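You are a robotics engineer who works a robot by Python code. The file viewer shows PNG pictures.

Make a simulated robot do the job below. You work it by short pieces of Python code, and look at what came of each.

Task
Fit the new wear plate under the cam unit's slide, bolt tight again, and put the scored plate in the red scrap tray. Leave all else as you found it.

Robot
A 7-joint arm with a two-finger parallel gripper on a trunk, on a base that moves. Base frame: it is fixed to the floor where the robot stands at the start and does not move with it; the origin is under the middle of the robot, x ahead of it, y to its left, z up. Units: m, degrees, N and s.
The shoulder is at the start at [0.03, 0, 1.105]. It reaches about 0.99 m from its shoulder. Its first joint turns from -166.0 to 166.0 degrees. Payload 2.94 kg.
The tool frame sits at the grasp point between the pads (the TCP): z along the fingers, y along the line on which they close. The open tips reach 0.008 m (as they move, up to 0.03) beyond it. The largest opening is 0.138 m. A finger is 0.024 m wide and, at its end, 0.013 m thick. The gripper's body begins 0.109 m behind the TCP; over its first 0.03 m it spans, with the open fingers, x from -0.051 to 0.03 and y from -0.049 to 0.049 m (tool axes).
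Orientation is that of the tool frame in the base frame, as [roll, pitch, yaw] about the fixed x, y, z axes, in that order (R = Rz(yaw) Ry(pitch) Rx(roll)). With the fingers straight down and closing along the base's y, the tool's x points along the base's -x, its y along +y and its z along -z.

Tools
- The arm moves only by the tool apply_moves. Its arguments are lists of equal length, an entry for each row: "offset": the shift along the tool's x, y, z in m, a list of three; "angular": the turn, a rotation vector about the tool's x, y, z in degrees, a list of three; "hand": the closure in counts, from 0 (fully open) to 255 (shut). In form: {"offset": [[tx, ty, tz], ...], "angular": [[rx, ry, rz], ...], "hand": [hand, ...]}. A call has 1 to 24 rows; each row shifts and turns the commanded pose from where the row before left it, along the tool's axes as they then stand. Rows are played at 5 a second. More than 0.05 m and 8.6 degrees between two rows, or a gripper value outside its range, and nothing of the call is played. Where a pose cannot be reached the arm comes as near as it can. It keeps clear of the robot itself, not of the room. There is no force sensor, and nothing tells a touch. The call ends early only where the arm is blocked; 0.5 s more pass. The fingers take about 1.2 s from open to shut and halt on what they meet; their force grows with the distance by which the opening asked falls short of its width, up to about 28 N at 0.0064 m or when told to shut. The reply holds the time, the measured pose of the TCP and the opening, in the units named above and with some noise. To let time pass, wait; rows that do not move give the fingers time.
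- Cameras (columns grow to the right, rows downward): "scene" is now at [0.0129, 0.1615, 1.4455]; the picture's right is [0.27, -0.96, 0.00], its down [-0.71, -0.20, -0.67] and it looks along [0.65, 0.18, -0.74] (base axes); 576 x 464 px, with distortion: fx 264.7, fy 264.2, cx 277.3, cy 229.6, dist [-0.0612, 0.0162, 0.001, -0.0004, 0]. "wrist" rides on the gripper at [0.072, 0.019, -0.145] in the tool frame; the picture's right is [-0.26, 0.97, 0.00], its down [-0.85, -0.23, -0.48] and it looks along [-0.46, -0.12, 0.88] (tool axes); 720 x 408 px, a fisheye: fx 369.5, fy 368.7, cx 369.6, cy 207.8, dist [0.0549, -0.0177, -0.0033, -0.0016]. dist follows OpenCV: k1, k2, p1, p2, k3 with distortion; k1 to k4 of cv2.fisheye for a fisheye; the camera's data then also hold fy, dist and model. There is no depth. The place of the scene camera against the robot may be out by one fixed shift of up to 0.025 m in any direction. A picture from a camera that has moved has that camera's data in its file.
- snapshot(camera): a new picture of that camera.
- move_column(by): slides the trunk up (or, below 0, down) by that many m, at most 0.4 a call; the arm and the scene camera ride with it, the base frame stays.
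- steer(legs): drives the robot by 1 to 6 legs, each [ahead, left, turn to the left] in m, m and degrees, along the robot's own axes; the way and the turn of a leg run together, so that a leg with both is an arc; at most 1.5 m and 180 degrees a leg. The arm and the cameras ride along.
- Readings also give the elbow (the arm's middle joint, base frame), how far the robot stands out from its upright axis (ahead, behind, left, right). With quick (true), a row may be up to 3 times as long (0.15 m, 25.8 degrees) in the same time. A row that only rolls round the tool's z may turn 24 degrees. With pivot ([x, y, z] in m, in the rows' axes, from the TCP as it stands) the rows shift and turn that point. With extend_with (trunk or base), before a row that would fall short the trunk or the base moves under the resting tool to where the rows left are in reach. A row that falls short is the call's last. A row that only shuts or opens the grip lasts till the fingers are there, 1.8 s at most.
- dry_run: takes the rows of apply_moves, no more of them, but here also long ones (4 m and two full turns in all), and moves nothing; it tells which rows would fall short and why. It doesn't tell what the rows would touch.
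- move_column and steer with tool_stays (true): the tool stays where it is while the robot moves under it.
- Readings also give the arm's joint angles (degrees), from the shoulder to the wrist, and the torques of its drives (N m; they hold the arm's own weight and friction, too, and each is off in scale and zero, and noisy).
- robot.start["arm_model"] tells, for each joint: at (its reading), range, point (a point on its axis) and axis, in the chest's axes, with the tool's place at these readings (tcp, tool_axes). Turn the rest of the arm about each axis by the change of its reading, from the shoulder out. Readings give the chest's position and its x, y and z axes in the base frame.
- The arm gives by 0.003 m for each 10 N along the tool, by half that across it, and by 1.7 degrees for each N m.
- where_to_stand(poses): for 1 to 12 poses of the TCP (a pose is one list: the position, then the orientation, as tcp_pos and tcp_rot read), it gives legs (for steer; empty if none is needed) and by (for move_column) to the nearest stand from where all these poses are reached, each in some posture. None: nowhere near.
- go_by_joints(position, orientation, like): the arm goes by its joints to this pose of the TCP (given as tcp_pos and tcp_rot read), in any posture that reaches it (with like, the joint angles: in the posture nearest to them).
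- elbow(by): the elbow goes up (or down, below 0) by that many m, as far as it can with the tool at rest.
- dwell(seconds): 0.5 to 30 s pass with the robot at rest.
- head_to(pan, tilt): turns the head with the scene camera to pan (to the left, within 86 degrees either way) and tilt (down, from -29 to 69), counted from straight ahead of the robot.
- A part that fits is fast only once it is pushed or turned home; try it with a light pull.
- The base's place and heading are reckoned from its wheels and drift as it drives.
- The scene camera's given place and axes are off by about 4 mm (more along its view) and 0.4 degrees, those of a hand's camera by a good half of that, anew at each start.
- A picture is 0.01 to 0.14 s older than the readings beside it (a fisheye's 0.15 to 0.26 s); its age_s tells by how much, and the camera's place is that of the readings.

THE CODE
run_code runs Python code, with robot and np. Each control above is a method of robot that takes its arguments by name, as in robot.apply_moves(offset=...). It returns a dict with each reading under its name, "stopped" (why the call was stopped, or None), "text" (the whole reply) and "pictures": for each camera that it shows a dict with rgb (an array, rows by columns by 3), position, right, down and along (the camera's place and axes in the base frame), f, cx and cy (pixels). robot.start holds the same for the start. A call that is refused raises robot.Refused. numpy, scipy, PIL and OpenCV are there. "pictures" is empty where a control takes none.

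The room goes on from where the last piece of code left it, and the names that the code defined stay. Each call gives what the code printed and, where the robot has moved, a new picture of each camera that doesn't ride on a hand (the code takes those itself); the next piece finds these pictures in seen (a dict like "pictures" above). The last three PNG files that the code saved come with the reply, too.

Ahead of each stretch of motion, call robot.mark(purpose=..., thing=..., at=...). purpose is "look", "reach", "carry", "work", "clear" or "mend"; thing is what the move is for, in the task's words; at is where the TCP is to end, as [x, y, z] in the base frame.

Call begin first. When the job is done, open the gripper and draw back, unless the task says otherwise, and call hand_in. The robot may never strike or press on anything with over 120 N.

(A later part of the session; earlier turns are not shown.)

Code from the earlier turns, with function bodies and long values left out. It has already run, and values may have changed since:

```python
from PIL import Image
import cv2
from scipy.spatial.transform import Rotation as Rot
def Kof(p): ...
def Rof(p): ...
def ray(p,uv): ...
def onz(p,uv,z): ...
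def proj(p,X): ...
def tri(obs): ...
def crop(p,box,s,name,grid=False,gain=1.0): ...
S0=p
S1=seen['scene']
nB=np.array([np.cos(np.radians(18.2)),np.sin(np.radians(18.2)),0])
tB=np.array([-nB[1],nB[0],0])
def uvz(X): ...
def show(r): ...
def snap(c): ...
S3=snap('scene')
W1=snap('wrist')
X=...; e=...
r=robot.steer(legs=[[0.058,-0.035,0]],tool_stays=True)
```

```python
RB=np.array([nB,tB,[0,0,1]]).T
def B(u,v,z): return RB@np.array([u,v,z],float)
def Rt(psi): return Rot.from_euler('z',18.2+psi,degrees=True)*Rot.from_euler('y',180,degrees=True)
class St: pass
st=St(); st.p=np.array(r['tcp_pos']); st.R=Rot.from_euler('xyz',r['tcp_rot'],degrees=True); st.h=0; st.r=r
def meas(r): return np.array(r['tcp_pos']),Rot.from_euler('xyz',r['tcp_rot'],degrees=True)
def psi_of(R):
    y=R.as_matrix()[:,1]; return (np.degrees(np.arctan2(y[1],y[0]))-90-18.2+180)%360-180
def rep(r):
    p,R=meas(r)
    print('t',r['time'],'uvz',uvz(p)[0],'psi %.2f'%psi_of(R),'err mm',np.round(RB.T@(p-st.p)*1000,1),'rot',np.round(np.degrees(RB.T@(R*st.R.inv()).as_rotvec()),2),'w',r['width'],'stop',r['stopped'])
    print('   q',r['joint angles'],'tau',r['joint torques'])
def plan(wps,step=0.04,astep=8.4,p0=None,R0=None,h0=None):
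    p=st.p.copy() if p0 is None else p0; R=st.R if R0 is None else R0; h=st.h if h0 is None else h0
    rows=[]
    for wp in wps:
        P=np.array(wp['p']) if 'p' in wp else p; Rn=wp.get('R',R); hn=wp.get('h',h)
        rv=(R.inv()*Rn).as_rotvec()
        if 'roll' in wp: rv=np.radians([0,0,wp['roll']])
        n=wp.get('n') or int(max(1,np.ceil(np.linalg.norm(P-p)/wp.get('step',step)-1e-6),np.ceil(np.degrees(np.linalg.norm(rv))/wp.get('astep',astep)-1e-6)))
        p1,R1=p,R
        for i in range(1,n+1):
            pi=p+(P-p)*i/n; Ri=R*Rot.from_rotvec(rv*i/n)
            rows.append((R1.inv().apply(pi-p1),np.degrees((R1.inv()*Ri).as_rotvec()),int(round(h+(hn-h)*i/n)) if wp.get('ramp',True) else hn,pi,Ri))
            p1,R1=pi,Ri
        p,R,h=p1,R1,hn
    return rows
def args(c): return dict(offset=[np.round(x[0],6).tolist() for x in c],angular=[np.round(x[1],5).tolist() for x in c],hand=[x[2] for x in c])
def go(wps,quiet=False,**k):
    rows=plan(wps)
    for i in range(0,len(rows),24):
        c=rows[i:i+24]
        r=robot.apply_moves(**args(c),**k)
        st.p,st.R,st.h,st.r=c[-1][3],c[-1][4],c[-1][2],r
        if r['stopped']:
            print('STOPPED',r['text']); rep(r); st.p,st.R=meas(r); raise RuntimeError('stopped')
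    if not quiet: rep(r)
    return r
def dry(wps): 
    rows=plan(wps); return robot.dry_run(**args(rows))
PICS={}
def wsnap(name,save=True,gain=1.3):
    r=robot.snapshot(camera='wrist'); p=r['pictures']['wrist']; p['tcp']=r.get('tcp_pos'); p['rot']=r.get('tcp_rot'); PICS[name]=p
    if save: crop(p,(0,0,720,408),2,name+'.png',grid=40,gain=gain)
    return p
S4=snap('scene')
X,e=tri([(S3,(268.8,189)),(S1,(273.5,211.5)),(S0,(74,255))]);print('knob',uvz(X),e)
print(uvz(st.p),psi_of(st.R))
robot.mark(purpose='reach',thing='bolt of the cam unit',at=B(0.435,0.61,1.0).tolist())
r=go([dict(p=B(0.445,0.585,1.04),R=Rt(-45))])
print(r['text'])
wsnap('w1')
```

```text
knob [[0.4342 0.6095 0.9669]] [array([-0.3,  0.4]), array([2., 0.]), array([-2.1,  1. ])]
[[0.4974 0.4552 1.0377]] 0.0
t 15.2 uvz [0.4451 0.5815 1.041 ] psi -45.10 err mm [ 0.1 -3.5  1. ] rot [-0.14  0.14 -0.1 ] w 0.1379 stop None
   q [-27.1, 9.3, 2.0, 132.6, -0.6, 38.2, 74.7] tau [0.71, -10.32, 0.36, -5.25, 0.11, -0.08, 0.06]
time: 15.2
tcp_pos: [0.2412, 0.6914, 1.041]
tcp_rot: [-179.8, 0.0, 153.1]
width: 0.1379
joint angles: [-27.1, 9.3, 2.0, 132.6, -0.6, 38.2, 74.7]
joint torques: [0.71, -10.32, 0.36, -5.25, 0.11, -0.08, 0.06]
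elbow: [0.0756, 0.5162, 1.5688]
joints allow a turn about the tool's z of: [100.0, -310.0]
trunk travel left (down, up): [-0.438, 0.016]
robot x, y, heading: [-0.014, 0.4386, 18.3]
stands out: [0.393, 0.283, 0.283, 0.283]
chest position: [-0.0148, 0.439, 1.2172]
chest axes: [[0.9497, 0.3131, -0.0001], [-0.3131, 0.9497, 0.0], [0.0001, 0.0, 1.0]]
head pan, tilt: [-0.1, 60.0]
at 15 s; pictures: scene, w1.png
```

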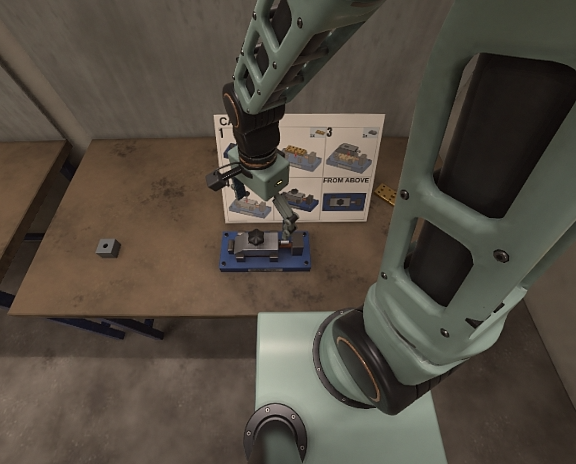

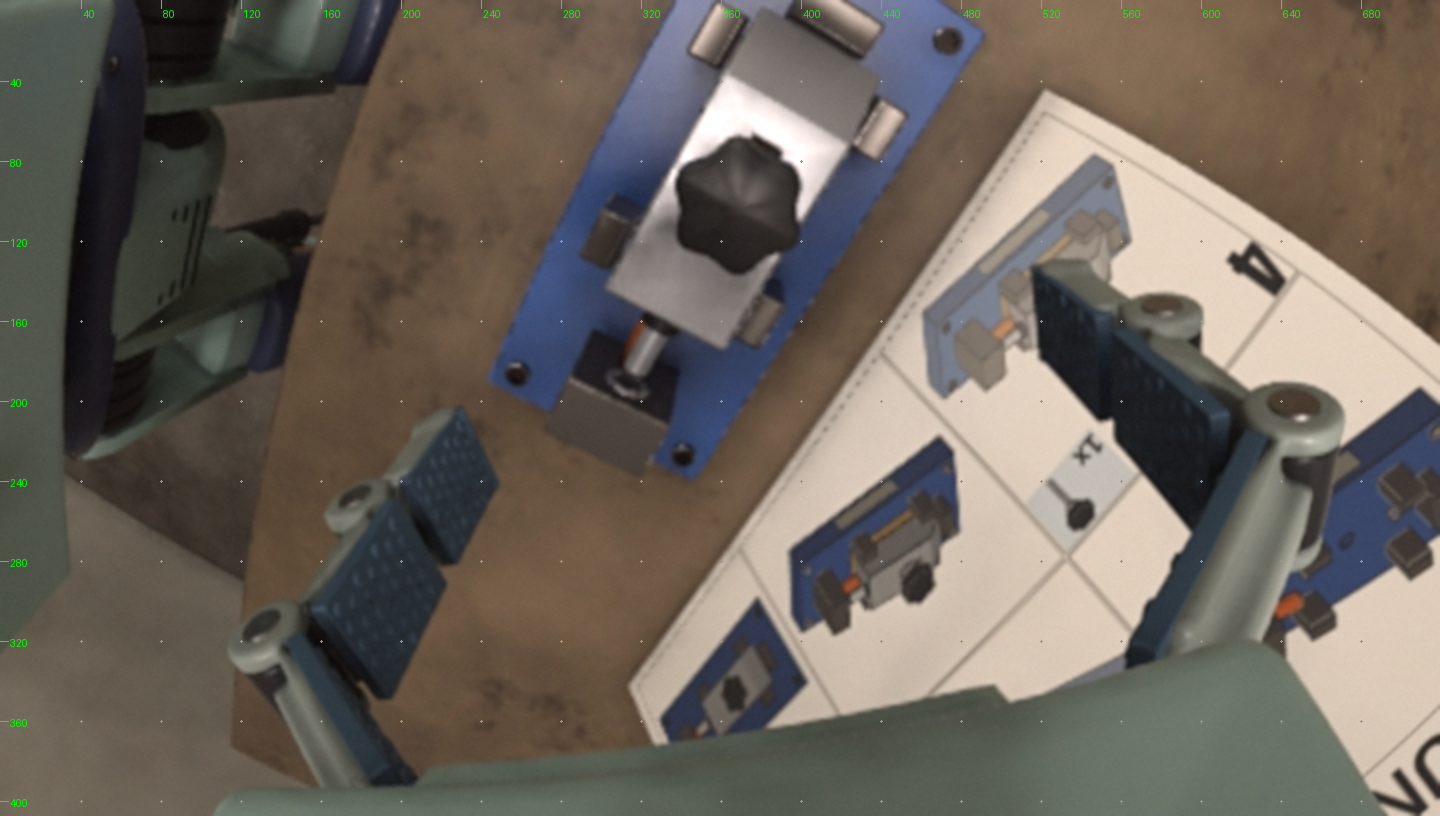

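```python
print(PICS['w1']['tcp'],PICS['w1']['rot'],PICS['w1']['position'])
r=go([dict(p=B(0.437,0.608,1.02),R=Rt(-120),h=110)])
w=wsnap('w2'); print(w['tcp'],w['rot'],w['position'])
```

```text
None None [0.1859 0.7432 1.187 ]
t 17.3 uvz [0.4379 0.6079 1.0215] psi -120.20 err mm [ 0.9 -0.1  1.5] rot [-0.31  0.06 -0.2 ] w 0.0788 stop None
   q [-40.6, 12.8, -7.7, 132.6, 2.7, 34.9, 151.2] tau [0.52, -11.03, -0.49, -5.35, 0.05, 0.05, 0.05]
None None [0.2583 0.7812 1.1648]
at 17 s; pictures: scene, w2.png
```

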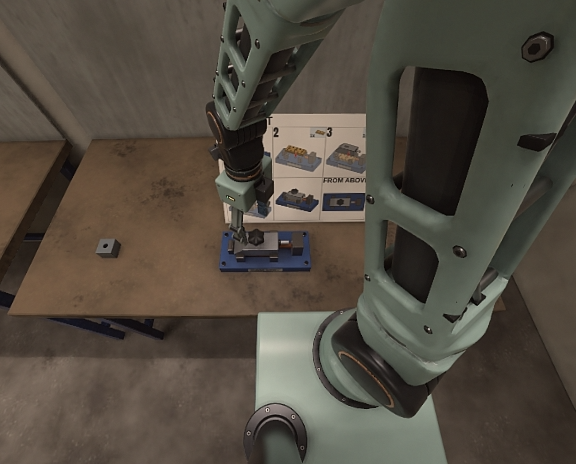

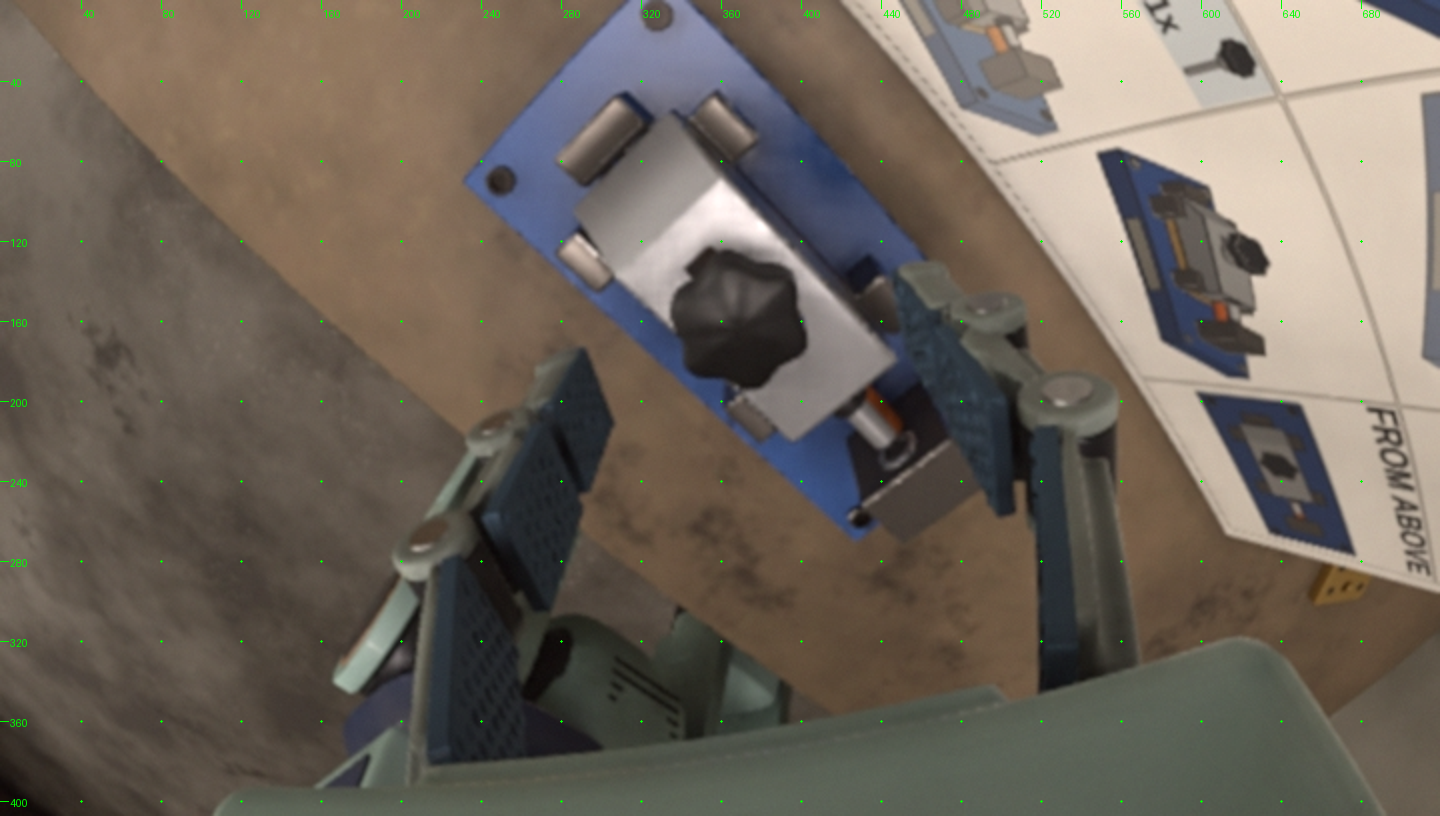

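```python
ps=[snap('wrist') for i in range(6)]
for q in ps: print(q['position'],q['along'],q['right'],q['age_s'])
print(robot.snapshot(camera='wrist')['text'])
crop(PICS['w1'],(235,0,505,250),5,'a.png',grid=20,gain=1.5)
w2=dict(PICS['w2']); w2['rgb']=np.mean([q['rgb'] for q in ps],0).astype(np.uint8); PICS['w2']=w2
crop(w2,(220,0,500,280),4.6,'b.png',grid=20,gain=1.5)
```

```text
[0.2583 0.7812 1.1648] [-0.2168 -0.4273 -0.8778] [ 0.8898 -0.4561  0.0023] 0.159
[0.2583 0.7812 1.1648] [-0.2168 -0.4273 -0.8778] [ 0.8898 -0.4561  0.0023] 0.159
[0.2583 0.7812 1.1648] [-0.2168 -0.4273 -0.8778] [ 0.8898 -0.4561  0.0023] 0.159
[0.2583 0.7812 1.1648] [-0.2168 -0.4273 -0.8778] [ 0.8898 -0.4561  0.0023] 0.159
[0.2583 0.7812 1.1648] [-0.2168 -0.4273 -0.8778] [ 0.8898 -0.4561  0.0023] 0.159
[0.2583 0.7812 1.1648] [-0.2168 -0.4273 -0.8778] [ 0.8898 -0.4561  0.0023] 0.159
taken
at 17 s; pictures: a.png, b.png
```

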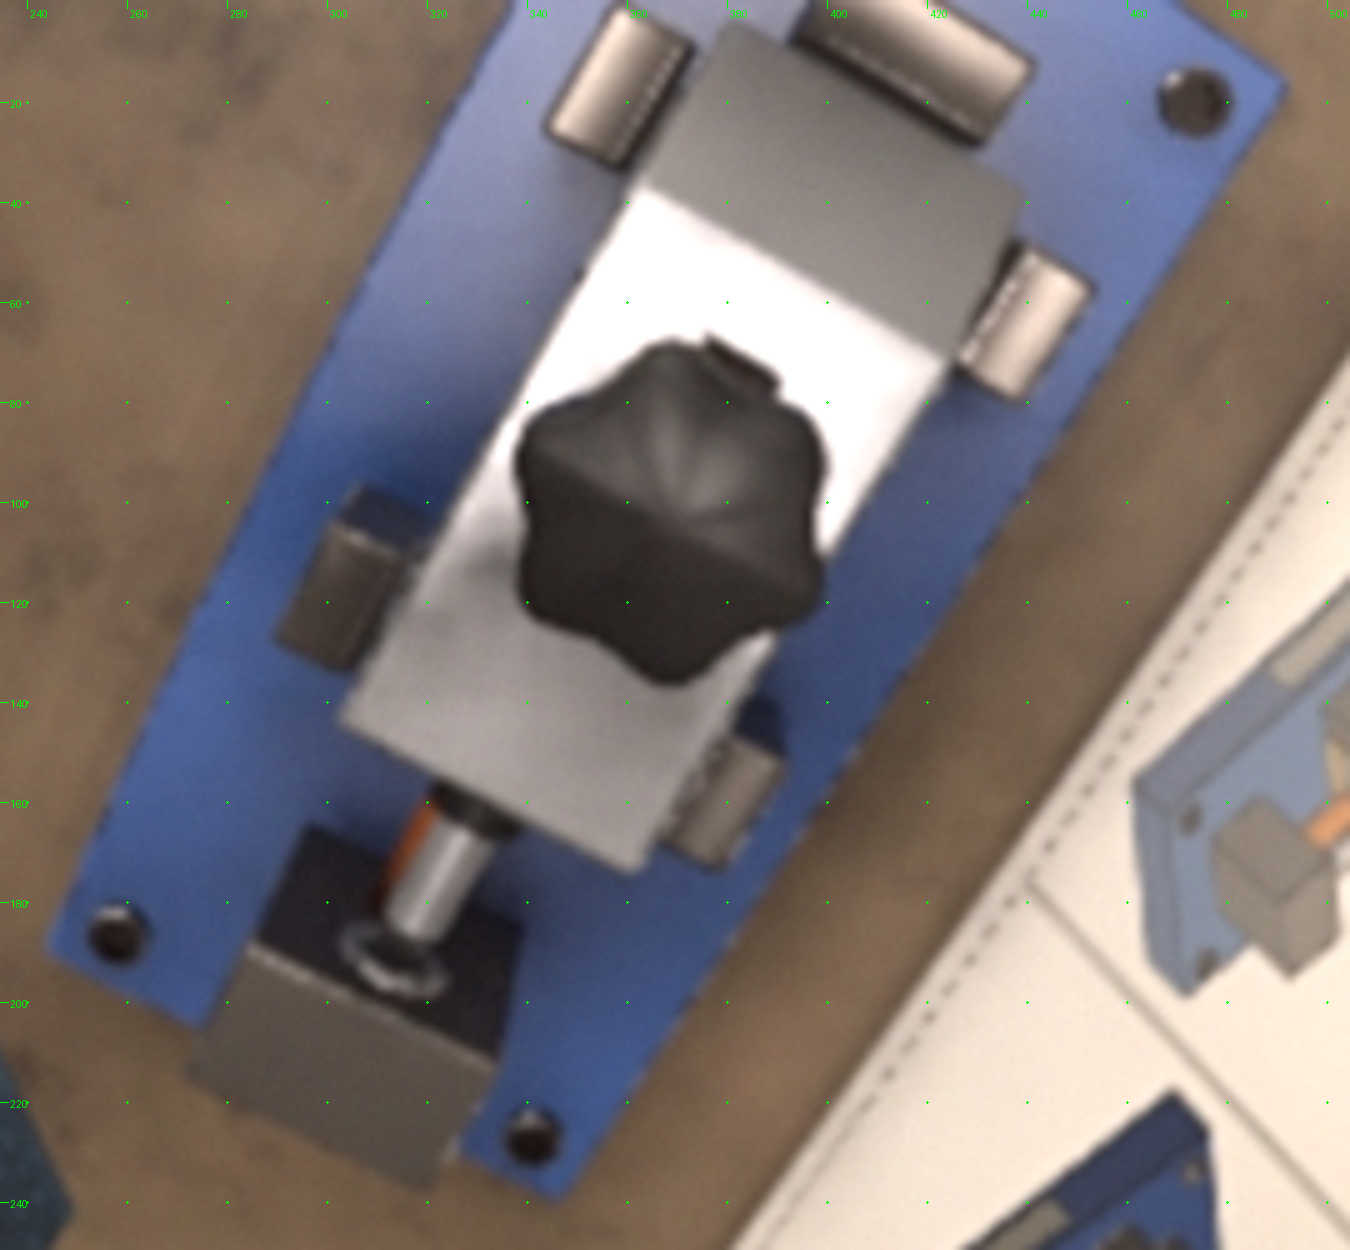

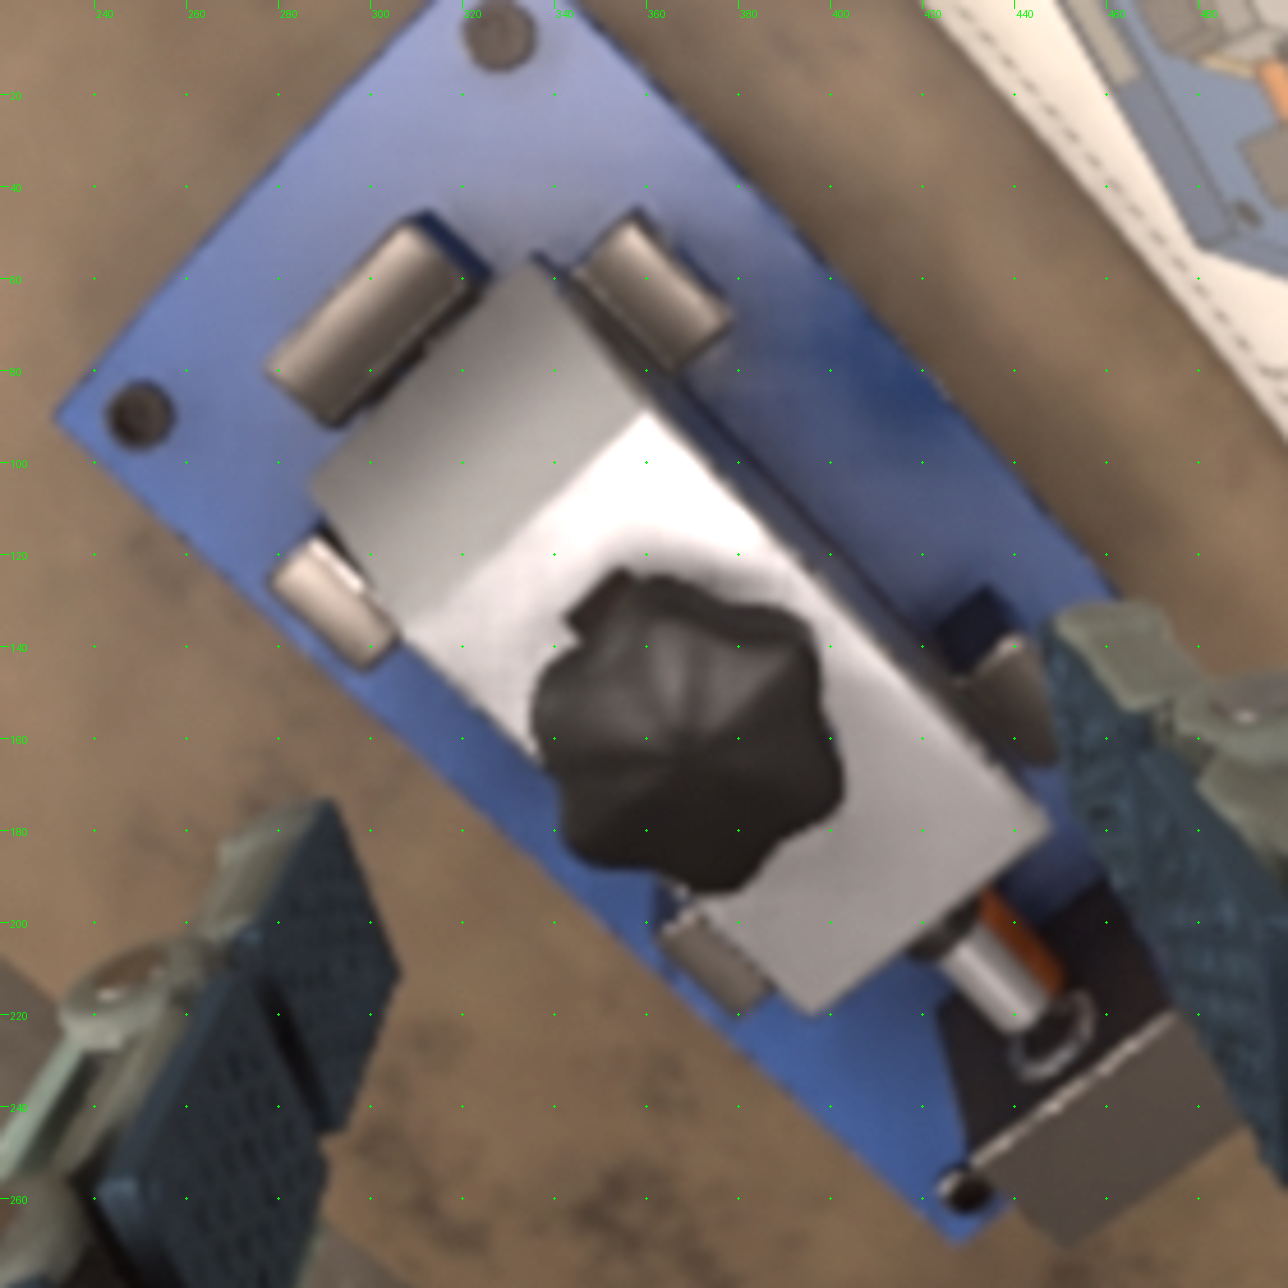

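```python
def c2p(xy,s,x0,y0=0): return np.array([xy[0]/s+x0-.5,xy[1]/s+y0-.5])
f1={'sBL':(1195,102),'sFR':(118,934),'sBR':(532,1137),'cBL':(1289,88),'cFR':(47,950),'cBR':(560,1202),'tFR':(338,719),'tBR':(635,876),'rF':(638,186),'rB':(948,362),'lF':(728,22),'lB':(1022,188),'knob':(672,518),'dF':(248,945),'dF2':(184,1078)}
f2={'sBL':(500,37),'sFL':(141,415),'sFR':(966,1191),'cFL':(52,418),'cFR':(957,1245),'tFR':(810,1017),'tBR':(1052,829),'rF':(398,635),'rB':(646,412),'lF':(308,487),'lB':(530,258),'knob':(683,762),'dF':(972,1165),'dF2':(1066,1248)}
OBS={'w1':{k:c2p(v,5,235) for k,v in f1.items()},'w2':{k:c2p(v,4.6,220) for k,v in f2.items()}}
for k in f1:
    if k in f2:
        X,e=tri([(PICS['w1'],OBS['w1'][k]),(PICS['w2'],OBS['w2'][k])]); print(k,uvz(X)[0],e)
# fingertip corner in tool frame
def tool_cam():
    return None
p_,R_=meas(st.r)
for nm,uv in [('tipL',c2p((330,800),4.6,220)),('tipL2',c2p((402,972),4.6,220)),('tipR',c2p((1043,625),4.6,220))]:
    d=R_.inv().apply(ray(w2,uv)[0]); o=R_.inv().apply(w2['position']-p_)
    y=-0.0394 if 'L' in nm else 0.0394
    x=-0.012 if '2' in nm else 0.012
    print(nm,o,o+d*(y-o[1])/d[1],o+d*(x-o[0])/d[0])
```

```text
sBL [0.4762 0.6911 0.8846] [array([-0.8,  1.9]), array([-1.9, -1.2])]
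sFR [0.389  0.4853 0.9028] [array([ 0.3, -1.4]), array([1.1, 0.9])]
cFR [0.3785 0.4751 0.9013] [array([ 0.3, -1.6]), array([1.2, 1. ])]
tFR [0.4069 0.5521 0.9367] [array([ 0.2, -1. ]), array([0.8, 0.6])]
tBR [0.4553 0.5527 0.9411] [array([ 0. , -0.1]), array([0.1, 0.1])]
rF [0.408  0.6379 0.9327] [array([ 0.6, -1.6]), array([1.4, 1. ])]
rB [0.4558 0.6367 0.9349] [array([-0.4,  1. ]), array([-1. , -0.6])]
lF [0.4073 0.6629 0.9069] [array([-0. ,  0.1]), array([-0., -0.])]
lB [0.4565 0.6629 0.907 ] [array([-0.7,  1.7]), array([-1.7, -1. ])]
knob [0.4315 0.6052 0.9648] [array([-0.1,  0.4]), array([-0.3, -0.2])]
dF [0.41   0.5186 0.9473] [array([ 0.2, -1.2]), array([1. , 0.8])]
dF2 [0.4102 0.4938 0.9477] [array([ 0.4, -1.8]), array([1.4, 1.2])]
tipL [ 0.0715  0.0178 -0.1436] [ 0.0122 -0.0394  0.0266] [ 0.012  -0.0396  0.0273]
tipL2 [ 0.0715  0.0178 -0.1436] [-0.011  -0.0394  0.0281] [-0.012  -0.0401  0.0302]
tipR [ 0.0715  0.0178 -0.1436] [0.0128 0.0394 0.0231] [0.012  0.0397 0.0255]
at 17 s; pictures: none, as the robot has not moved
```

```python
r=robot.dwell(seconds=0.5); st.r=r; rep(r)
w=wsnap('w2b',save=False)
print(w['position'],w['along'],w['right'])
g=lambda p: cv2.cvtColor(p['rgb'],cv2.COLOR_RGB2GRAY)
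pts=np.array(list(OBS['w2'].values()),np.float32).reshape(-1,1,2)
n,ok,_=cv2.calcOpticalFlowPyrLK(g(PICS['w2']),g(w),pts,None,winSize=(21,21),maxLevel=2)
print((n-pts).reshape(-1,2))
OBS['w2b']={k:n[i,0].astype(float) for i,k in enumerate(OBS['w2'])}
p_,R_=meas(r); print(R_.inv().apply(w['position']-p_), R_.inv().apply(w['along']),R_.inv().apply(w['right']))
crop(w,(220,0,500,280),4.6,'b.png',grid=20,gain=1.5)
```

```text
t 17.8 uvz [0.438  0.6076 1.0215] psi -119.90 err mm [ 1.  -0.4  1.5] rot [-0.31  0.06  0.1 ] w 0.0788 stop None
   q [-40.6, 12.8, -7.7, 132.6, 2.7, 34.9, 150.9] tau [0.61, -11.34, -0.16, -4.96, 0.02, 0.0, 0.02]
[0.2582 0.7809 1.1656] [-0.2139 -0.4285 -0.8778] [ 0.892  -0.452   0.0033]
[[-3.145   1.5045]
 [-0.0385  3.8504]
 [ 4.6505 -1.5326]
 [-1.4881  5.309 ]
 [ 4.572  -1.2758]
 [ 2.8818 -0.5202]
 [ 1.8832 -1.4753]
 [ 1.0812  1.7239]
 [-0.2691  0.9941]
 [ 0.3894  2.9867]
 [-1.2843  1.4198]
 [ 0.6287 -0.0114]
 [ 4.6084 -1.6847]
 [ 5.4364 -1.6512]]
[ 0.0712  0.0179 -0.1444] [-0.4584 -0.1241  0.88  ] [-0.2617  0.9651 -0.0002]
at 18 s; pictures: scene, b.png
```

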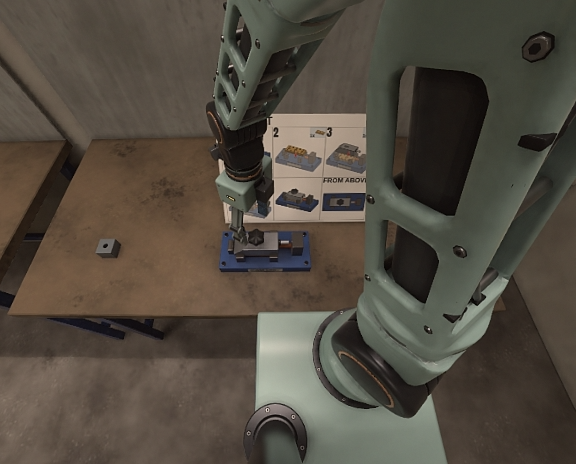

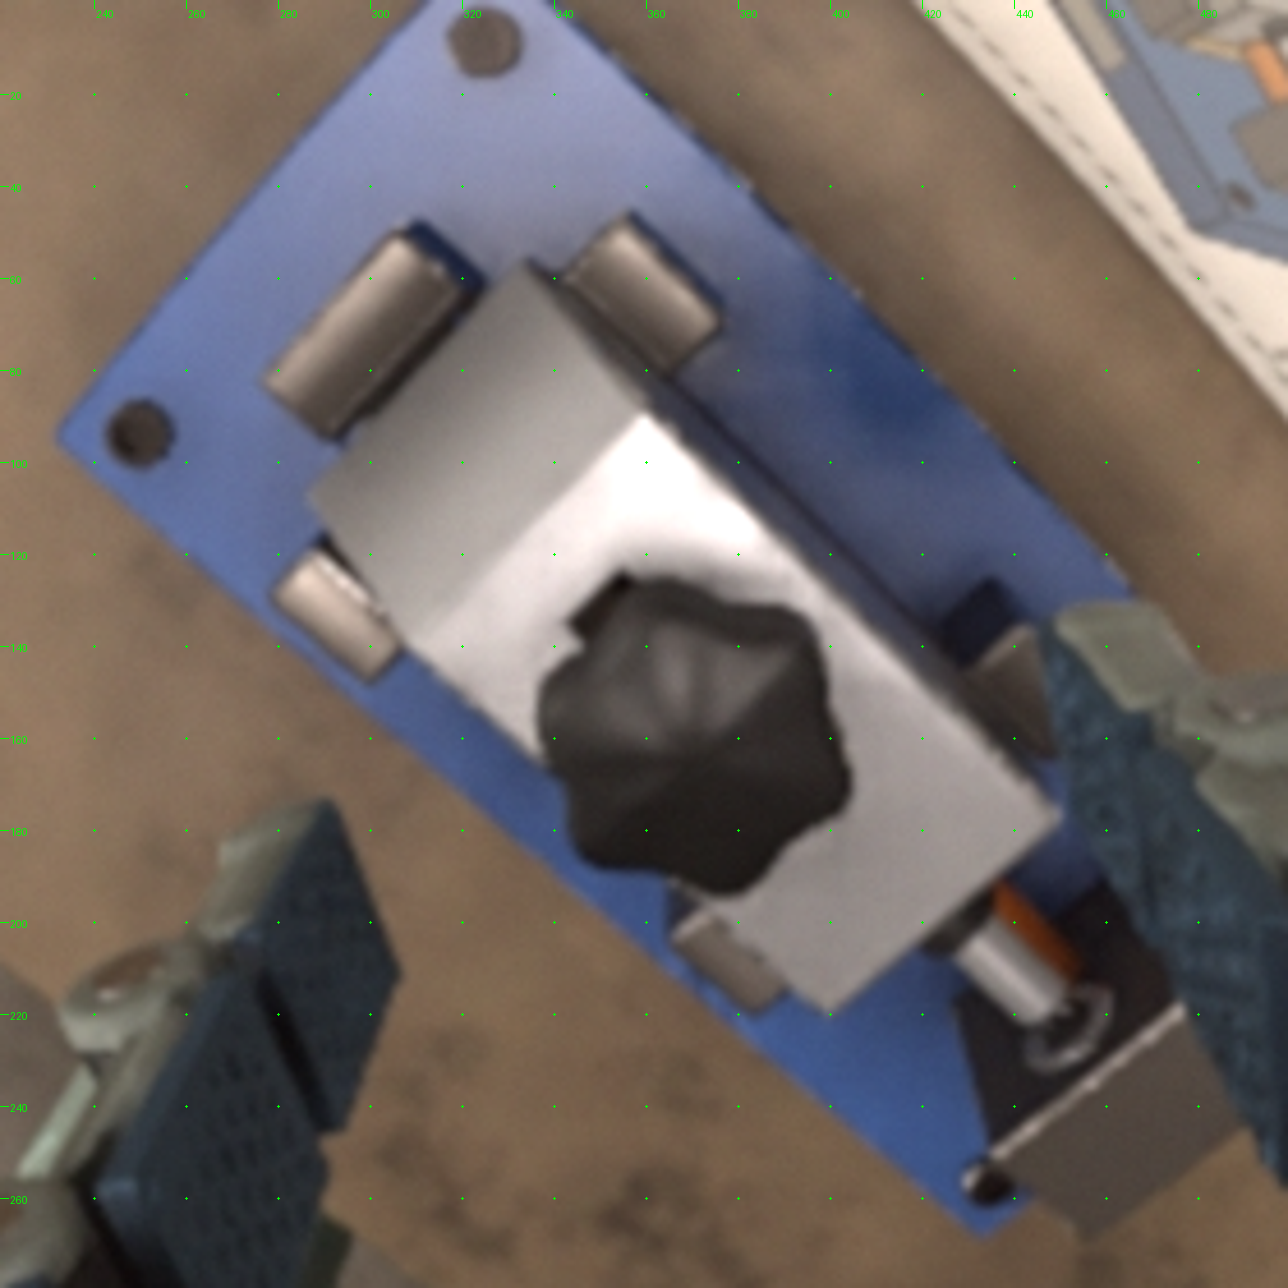

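```python
PICS['W1']=W1
crop(W1,(340,0,650,110),4.5,'a.png',grid=20,gain=1.5)
f2={'sBL':(485,43),'sFL':(141,433),'sFR':(989,1183),'cFL':(54,436),'cFR':(982,1238),'tFR':(827,1014),'tBR':(1062,820),'rF':(402,643),'rB':(645,413),'lF':(306,496),'lB':(522,262),'knob':(690,764),'dF':(993,1158),'dF2':(1092,1239)}
OBS['w2b']={k:c2p(v,4.6,220) for k,v in f2.items()}
```

```text
at 18 s; pictures: a.png
```

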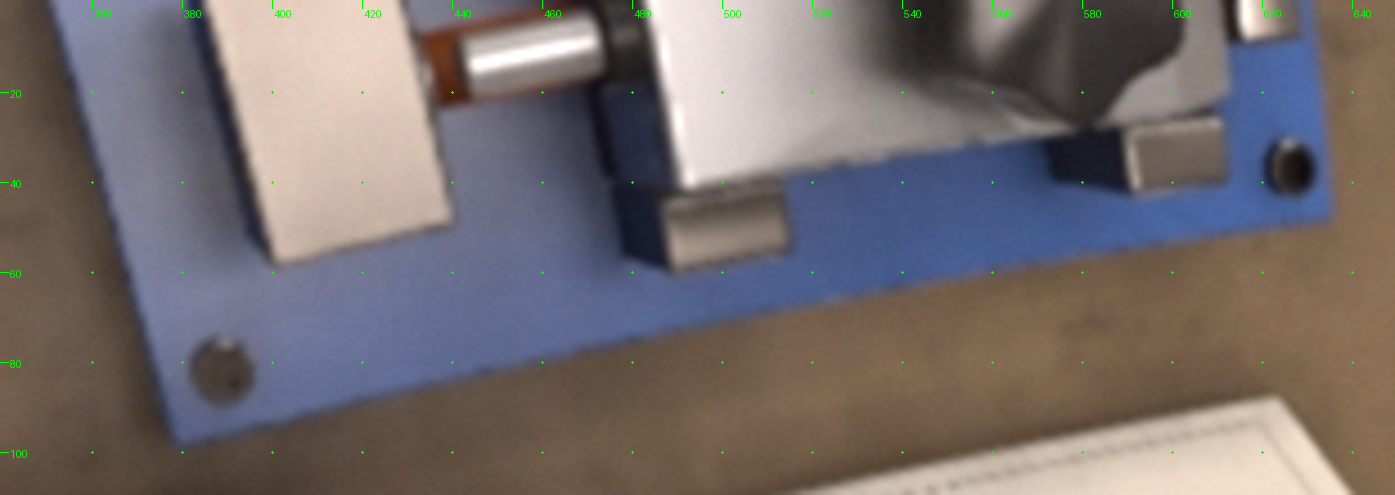

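```python
from scipy.optimize import least_squares
f0={'sBL':(1289,167),'sBR':(223,372),'cBL':(1334,219),'cBR':(175,446),'tBR':(679,190),'dB':(453,220),'dB2':(276,266)}
OBS['W1']={k:c2p(v,4.5,340) for k,v in f0.items()}
OBS['w1']['dB']=c2p((499,1062),5,235);OBS['w1']['dB2']=c2p((428,1196),5,235)
def pert(p,d):
    q=dict(p); Rm=Rot.from_rotvec(d[3:6]); 
    q['position']=np.array(p['position'])+d[:3]
    for k in('right','down','along'): q[k]=Rm.apply(p[k])
    return q
names=['u0','v0','yaw','zb','Lb','Wb','ins','zs','su','sw','tv','rv','lv','zl','ku','kv','kz','dz','dw','dv','dv2']
x0=dict(u0=.432,v0=.59,yaw=0,zb=.893,Lb=.115,Wb=.055,ins=.011,zs=.937,su=0,sw=.024,tv=-.038,rv=.047,lv=.073,zl=.91,ku=0,kv=.015,kz=.965,dz=.945,dw=.022,dv=-.07,dv2=-.095)
def model(m):
    L,W,i=m['Lb'],m['Wb'],m['ins']
    P={'cBL':(W,L,m['zb']),'cFL':(-W,L,m['zb']),'cFR':(-W,-L,m['zb']),'cBR':(W,-L,m['zb']),
       'sBL':(W-i,L-i,m['zb']+.0005),'sFL':(-W+i,L-i,m['zb']+.0005),'sFR':(-W+i,-L+i,m['zb']+.0005),'sBR':(W-i,-L+i,m['zb']+.0005),
       'tFR':(m['su']-m['sw'],m['tv'],m['zs']),'tBR':(m['su']+m['sw'],m['tv'],m['zs']),'rF':(m['su']-m['sw'],m['rv'],m['zs']),'rB':(m['su']+m['sw'],m['rv'],m['zs']),
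       'lF':(m['su']-m['sw'],m['lv'],m['zl']),'lB':(m['su']+m['sw'],m['lv'],m['zl']),'knob':(m['ku'],m['kv'],m['kz']),
       'dF':(-m['dw'],m['dv'],m['dz']),'dB':(m['dw'],m['dv'],m['dz']),'dF2':(-m['dw'],m['dv2'],m['dz']),'dB2':(m['dw'],m['dv2'],m['dz'])}
    c,s=np.cos(m['yaw']),np.sin(m['yaw'])
    return {k:B(m['u0']+c*a-s*b,m['v0']+s*a+c*b,z) for k,(a,b,z) in P.items()}
SIG={'W1':[.003,.003,.001,.003,.003,.005],'w1':[.006,.006,.001,.004,.004,.04],'w2b':[.0005,.0005,.0005,.002,.002,.003]}
def fit(SIG):
    cams=list(SIG)
    def res(x):
        m=dict(zip(names,x)); P=model(m); out=[]
        for j,c in enumerate(cams):
            d=x[len(names)+6*j:][:6]; q=pert(PICS[c],d); out+=list(d/np.array(SIG[c]))
            ks=[k for k in OBS[c] if k in P]
            out+=list(((proj(q,[P[k] for k in ks])-np.array([OBS[c][k] for k in ks]))/0.5).ravel())
        return np.array(out)
    s=least_squares(res,np.r_[[x0[k] for k in names],np.zeros(6*len(cams))],x_scale=0.001)
    sd=np.sqrt(np.diag(np.linalg.inv(s.jac.T@s.jac)))
    m=dict(zip(names,s.x))
    print({k:(round(float(v),4),round(float(e),4)) for k,v,e in zip(names,s.x,sd)}); print(s.x[len(names):].reshape(-1,6)); print('rms',np.sqrt(np.mean(s.fun**2)))
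    return m
M=fit(SIG); print('knob',uvz(model(M)['knob']))
print(uvz(onz(PICS['w2b'],[c2p(a,4.6,220) for a in [(540,715),(590,862),(735,895),(850,775),(800,630),(650,595)]],M['kz'])))
```

```text
{'u0': (0.4322, 0.0011), 'v0': (0.5826, 0.0013), 'yaw': (0.0022, 0.0028), 'zb': (0.8899, 0.0044), 'Lb': (0.1182, 0.0018), 'Wb': (0.0538, 0.0008), 'ins': (0.0111, 0.0002), 'zs': (0.934, 0.0037), 'su': (-0.0002, 0.0002), 'sw': (0.0242, 0.0004), 'tv': (-0.0341, 0.0006), 'rv': (0.0532, 0.0008), 'lv': (0.0789, 0.0012), 'zl': (0.912, 0.0042), 'ku': (-0.0004, 0.0003), 'kv': (0.0208, 0.0005), 'kz': (0.9646, 0.0034), 'dz': (0.9405, 0.0036), 'dw': (0.0211, 0.0004), 'dv': (-0.0699, 0.0011), 'dv2': (-0.0963, 0.0015)}
[[-0.0008 -0.0009 -0.0005 -0.0017  0.0001  0.0012]
 [ 0.0004 -0.0018 -0.0006  0.0004 -0.0012  0.0031]
 [ 0.      0.      0.0003 -0.0001  0.0005 -0.0003]]
rms 0.955459955973282
knob [[0.4317 0.6035 0.9646]]
[[0.4234 0.6214 0.9646]
 [0.4129 0.6027 0.9646]
 [0.4229 0.5858 0.9646]
 [0.4453 0.5877 0.9646]
 [0.4542 0.6063 0.9646]
 [0.4443 0.6225 0.9646]]
at 18 s; pictures: none, as the robot has not moved
```

```python
def H(w): return int(round(255*(1-w/0.138)))
def settle(t=0.5):
    r=robot.dwell(seconds=t); st.r=r; return r
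robot.mark(purpose='reach',thing='bolt of the cam unit',at=B(0.432,0.604,0.97).tolist())
r=go([dict(p=B(0.4315,0.604,0.995),R=Rt(-118),h=H(0.062),n=1),dict(p=B(0.4315,0.604,0.969),n=2)])
rep(settle())
w=wsnap('w3',save=False); crop(w,(200,0,560,360),3.6,'a.png',grid=20,gain=1.5)
P=model(M)
print({k:np.round((proj(w,v)[0]+.5-[200,0])*3.6) for k,v in P.items()})
```

```text
t 18.8 uvz [0.4333 0.6029 0.9714] psi -117.90 err mm [ 1.8 -1.1  2.4] rot [-0.4  0.1  0.1] w 0.0621 stop None
   q [-39.2, 19.9, -6.4, 135.0, 4.6, 25.5, 146.9] tau [-0.32, -12.06, -0.31, -3.8, 0.07, -0.04, 0.12]
t 19.3 uvz [0.433  0.6029 0.9712] psi -117.90 err mm [ 1.5 -1.1  2.2] rot [-0.31  0.05  0.1 ] w 0.0621 stop None
   q [-39.2, 19.9, -6.4, 135.1, 4.7, 25.4, 146.9] tau [0.64, -12.18, -0.55, -4.25, 0.02, 0.06, 0.07]
{'cBL': array([ 443., -116.]), 'cFL': array([ 23., 349.]), 'cFR': array([ 858., 1091.]), 'cBR': array([1248.,  817.]), 'sBL': array([441., -21.]), 'sFL': array([102., 346.]), 'sFR': array([ 868., 1042.]), 'sBR': array([1184.,  818.]), 'tFR': array([737., 922.]), 'tBR': array([967., 749.]), 'rF': array([347., 569.]), 'rB': array([585., 340.]), 'lF': array([254., 412.]), 'lB': array([468., 192.]), 'knob': array([619., 704.]), 'dF': array([ 884., 1050.]), 'dB': array([1081.,  914.]), 'dF2': array([ 967., 1124.]), 'dB2': array([1155.,  999.])}
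at 19 s; pictures: scene, a.png
```

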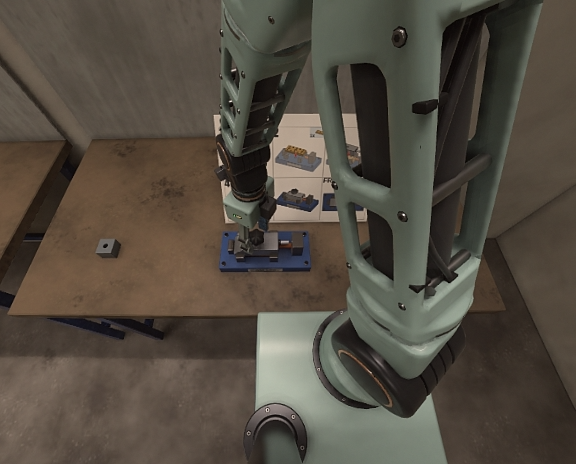

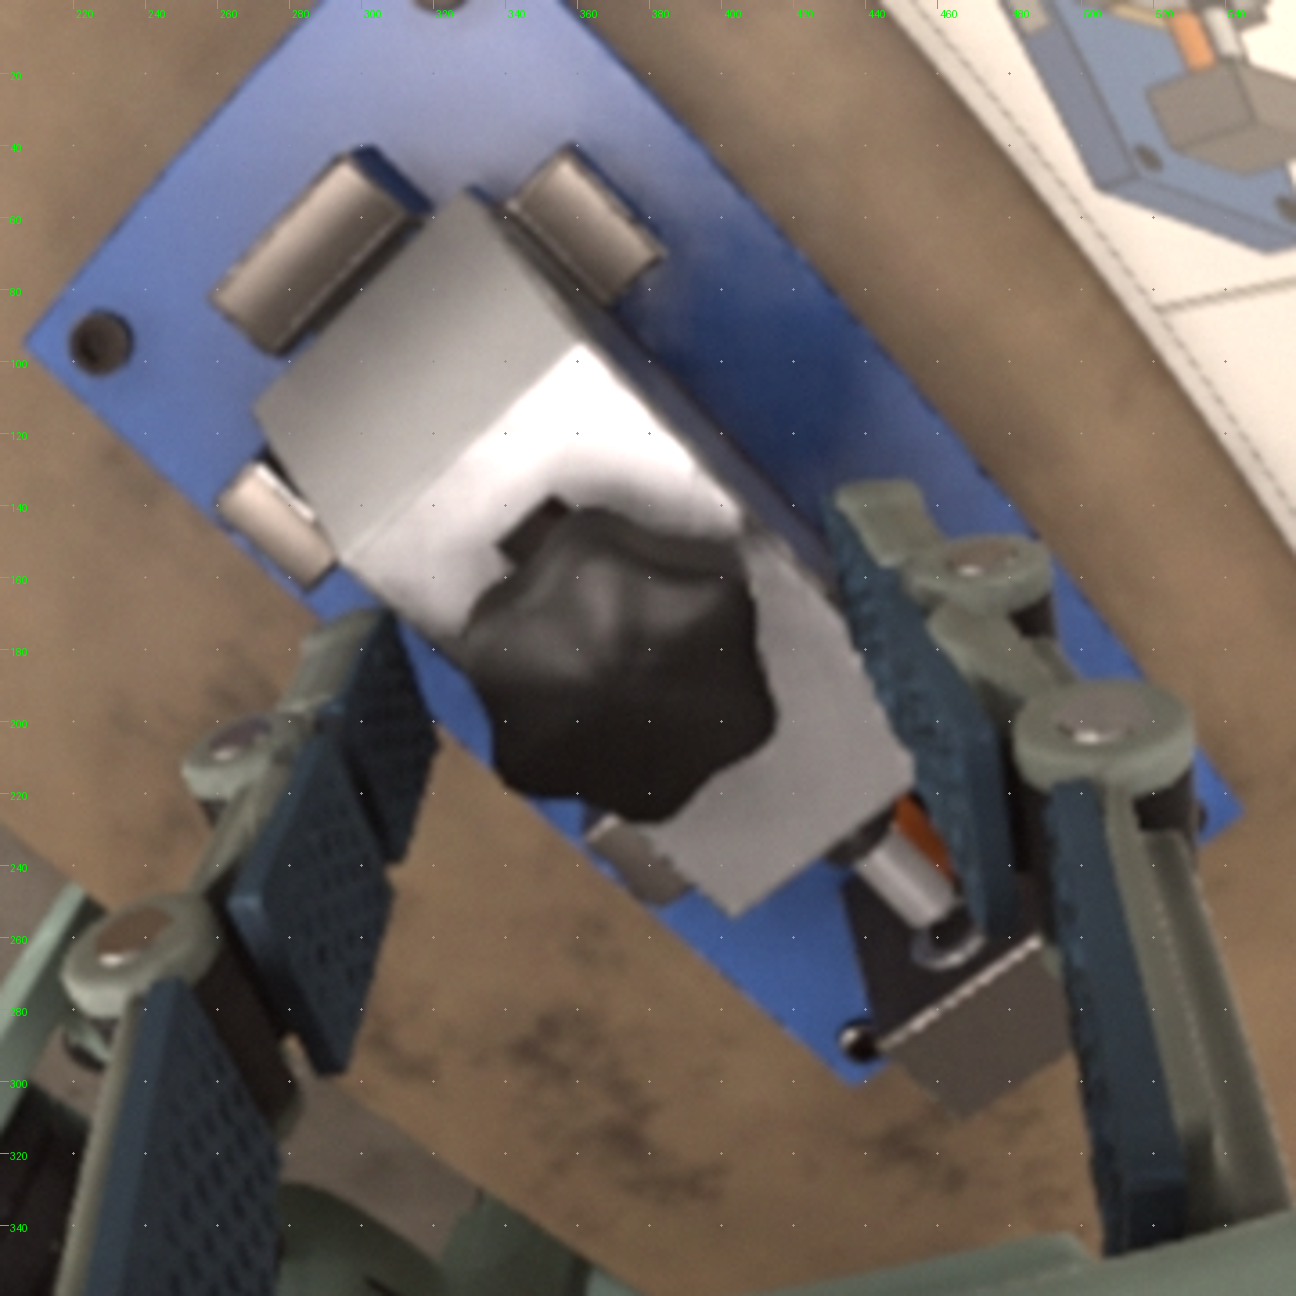

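```python
f3={'cFL':(22,343),'sFL':(101,343),'cFR':(853,1087),'cBR':(1245,810),'tFR':(734,917),'rF':(341,562),'rB':(581,340),'lF':(253,408),'lB':(463,192),'dF':(877,1047),'dF2':(964,1120),'knob':(616,697)}
OBS['w3']={k:c2p(v,3.6,200) for k,v in f3.items()}
SIG['w3']=SIG['w2b']
M=fit(SIG); K=model(M)['knob']; print('knob',uvz(K))
p_,R_=meas(st.r); print('knob in tool',R_.inv().apply(K-p_))
def ortho(p,zc,u0,v0,half,res,name,gain=1.5,grid=0.01,ret=False):
    # picture from above: u up, v to the left
    hu,hv=half if hasattr(half,'__len__') else (half,half)
    us=u0+hu-(np.arange(int(2*hu/res))+.5)*res; vs=v0+hv-(np.arange(int(2*hv/res))+.5)*res
    U,V=np.meshgrid(us,vs,indexing='ij'); X=np.c_[U.ravel(),V.ravel(),np.full(U.size,zc)]@RB.T
    uv=proj(p,X).reshape(U.shape+(2,)).astype(np.float32)
    im=cv2.remap(p['rgb'],uv[...,0],uv[...,1],cv2.INTER_CUBIC); im=np.clip(im*gain,0,255).astype(np.uint8)
    if grid:
        for u in np.arange(np.ceil((u0-hu)/grid)*grid,u0+hu,grid):
            y=int(round((u0+hu-u)/res-.5)); cv2.putText(im,'%.0f'%(u*1000),(2,y+4),0,0.4,(0,255,0),1)
            for v in np.arange(np.ceil((v0-hv)/grid)*grid,v0+hv,grid):
                x=int(round((v0+hv-v)/res-.5)); cv2.drawMarker(im,(x,y),(0,255,0),cv2.MARKER_CROSS,5,1)
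        for v in np.arange(np.ceil((v0-hv)/grid)*grid,v0+hv,grid):
            x=int(round((v0+hv-v)/res-.5)); cv2.putText(im,'%.0f'%(v*1000),(x-12,12),0,0.4,(0,255,0),1)
    if name: Image.fromarray(im).save(name)
    return im
ims=[ortho(PICS[c],M['kz'],0.432,0.604,0.03,0.000125,None,gain=2.5) for c in('w1','w2b','w3')]
Image.fromarray(np.hstack(ims)).save('a.png')
```

```text
{'u0': (0.4315, 0.0007), 'v0': (0.5824, 0.0009), 'yaw': (0.0022, 0.0021), 'zb': (0.8862, 0.0027), 'Lb': (0.1195, 0.0012), 'Wb': (0.0545, 0.0006), 'ins': (0.0113, 0.0002), 'zs': (0.9315, 0.0022), 'su': (-0.0003, 0.0001), 'sw': (0.0243, 0.0003), 'tv': (-0.0345, 0.0004), 'rv': (0.0537, 0.0006), 'lv': (0.0796, 0.0008), 'zl': (0.9094, 0.0026), 'ku': (-0.0004, 0.0003), 'kv': (0.0208, 0.0004), 'kz': (0.9618, 0.0021), 'dz': (0.9381, 0.0021), 'dw': (0.0214, 0.0003), 'dv': (-0.0705, 0.0007), 'dv2': (-0.0973, 0.001)}
[[-0.0011 -0.0021 -0.0005 -0.003  -0.0004  0.0009]
 [-0.0004 -0.002  -0.0006  0.0015 -0.0006  0.0031]
 [-0.0001  0.0002  0.0001  0.001   0.0008 -0.001 ]
 [ 0.0001 -0.0001  0.0001 -0.0004  0.0002  0.0008]]
rms 0.9305115235373509
knob [[0.4311 0.6032 0.9618]]
knob in tool [-0.0006 -0.0018  0.0094]
at 19 s; pictures: a.png
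```

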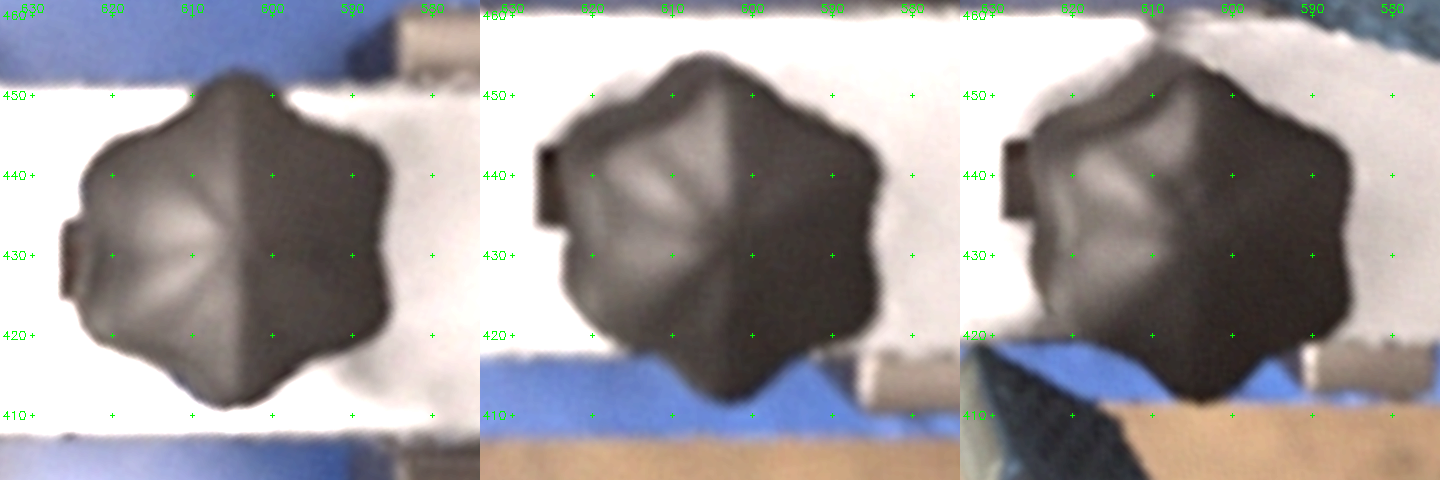

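```python
st.p=B(0.4331,0.6029,0.9712); st.R=Rot.from_rotvec(RB@np.radians([-0.32,0.06,0]))*st.R
KU,KV=0.432,0.6035
robot.mark(purpose='work',thing='bolt of the cam unit (unscrew)',at=B(KU,KV,0.969).tolist())
r=go([dict(p=B(KU,KV,0.969),R=Rt(-120),h=H(0.045),n=1),dict(h=255,n=1)])
r=go([dict(R=Rt(-60),astep=8)])
w=wsnap('w4',save=False); crop(w,(200,0,560,360),3,'a.png',grid=20,gain=1.5)
```

```text
t 20.3 uvz [0.4313 0.6034 0.9684] psi -120.10 err mm [-0.7 -0.1 -0.6] rot [ 0.14  0.04 -0.1 ] w 0.0424 stop None
   q [-39.1, 20.0, -6.5, 135.5, 5.7, 24.6, 147.9] tau [0.87, -11.07, 0.02, -3.8, 0.12, 0.07, 0.0]
t 22.3 uvz [0.4309 0.6033 0.9687] psi -60.00 err mm [-1.1 -0.2 -0.3] rot [0.3  0.29 0.  ] w 0.0424 stop None
   q [-26.1, 20.1, 7.6, 135.4, -5.5, 24.9, 98.3] tau [-0.4, -11.62, 1.01, -4.07, 0.31, -0.6, 0.05]
at 22 s; pictures: scene, a.png
```

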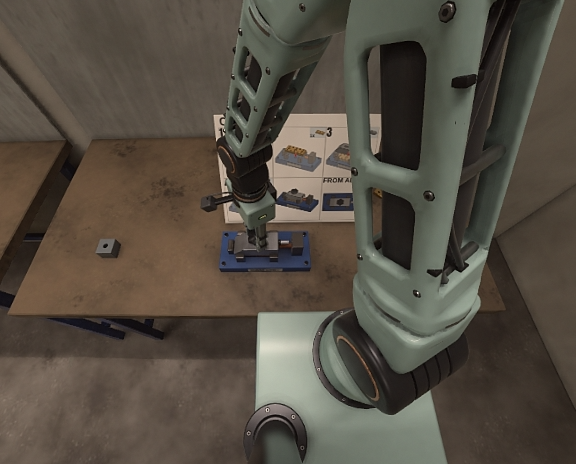

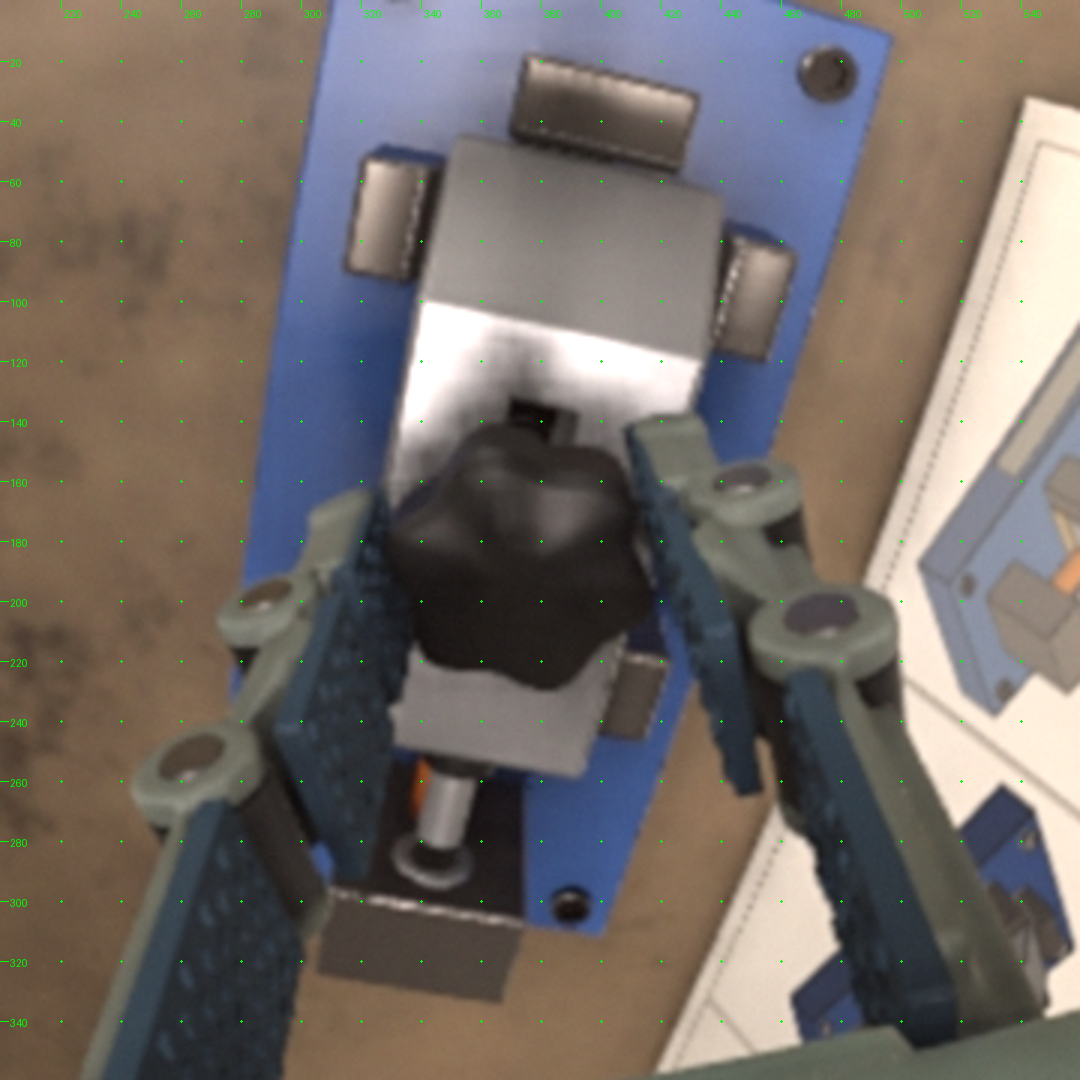

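```python
def roll(deg,dz=0,quiet=False):
    # deg>0: anticlockwise from above
    if dz==0: return go([dict(roll=-deg,astep=23.9)],quiet=quiet)
    return go([dict(roll=-deg,p=st.p+np.array([0,0,dz]),astep=20)],quiet=quiet,quick=True)
r=roll(150,0.0015); 
w=wsnap('w5',save=False); crop(w,(200,0,560,360),3,'a.png',grid=20,gain=1.5)
print(r['text'])
```

```text
t 24.4 uvz [0.431  0.6019 0.9698] psi 90.00 err mm [-1.  -1.6 -0.7] rot [ 0. -0. -0.] w 0.0424 stop None
   q [7.0, 26.6, 44.9, 135.5, -38.3, 30.7, -21.1] tau [-0.88, -10.8, 3.95, -4.64, 0.25, -1.07, -0.02]
time: 24.4
tcp_pos: [0.2214, 0.7064, 0.9698]
tcp_rot: [-180.0, 0.0, -71.8]
width: 0.0424
joint angles: [7.0, 26.6, 44.9, 135.5, -38.3, 30.7, -21.1]
joint torques: [-0.88, -10.8, 3.95, -4.64, 0.25, -1.07, -0.02]
elbow: [0.1898, 0.506, 1.5311]
joints allow a turn about the tool's z of: [290.0, -180.0]
trunk travel left (down, up): [-0.438, 0.016]
robot x, y, heading: [-0.014, 0.4386, 18.3]
stands out: [0.355, 0.283, 0.283, 0.283]
chest position: [-0.0132, 0.4386, 1.218]
chest axes: [[0.9497, 0.3131, -0.0001], [-0.3131, 0.9497, 0.0006], [0.0003, -0.0005, 1.0]]
head pan, tilt: [-0.1, 60.0]
at 24 s; pictures: scene, a.png
```

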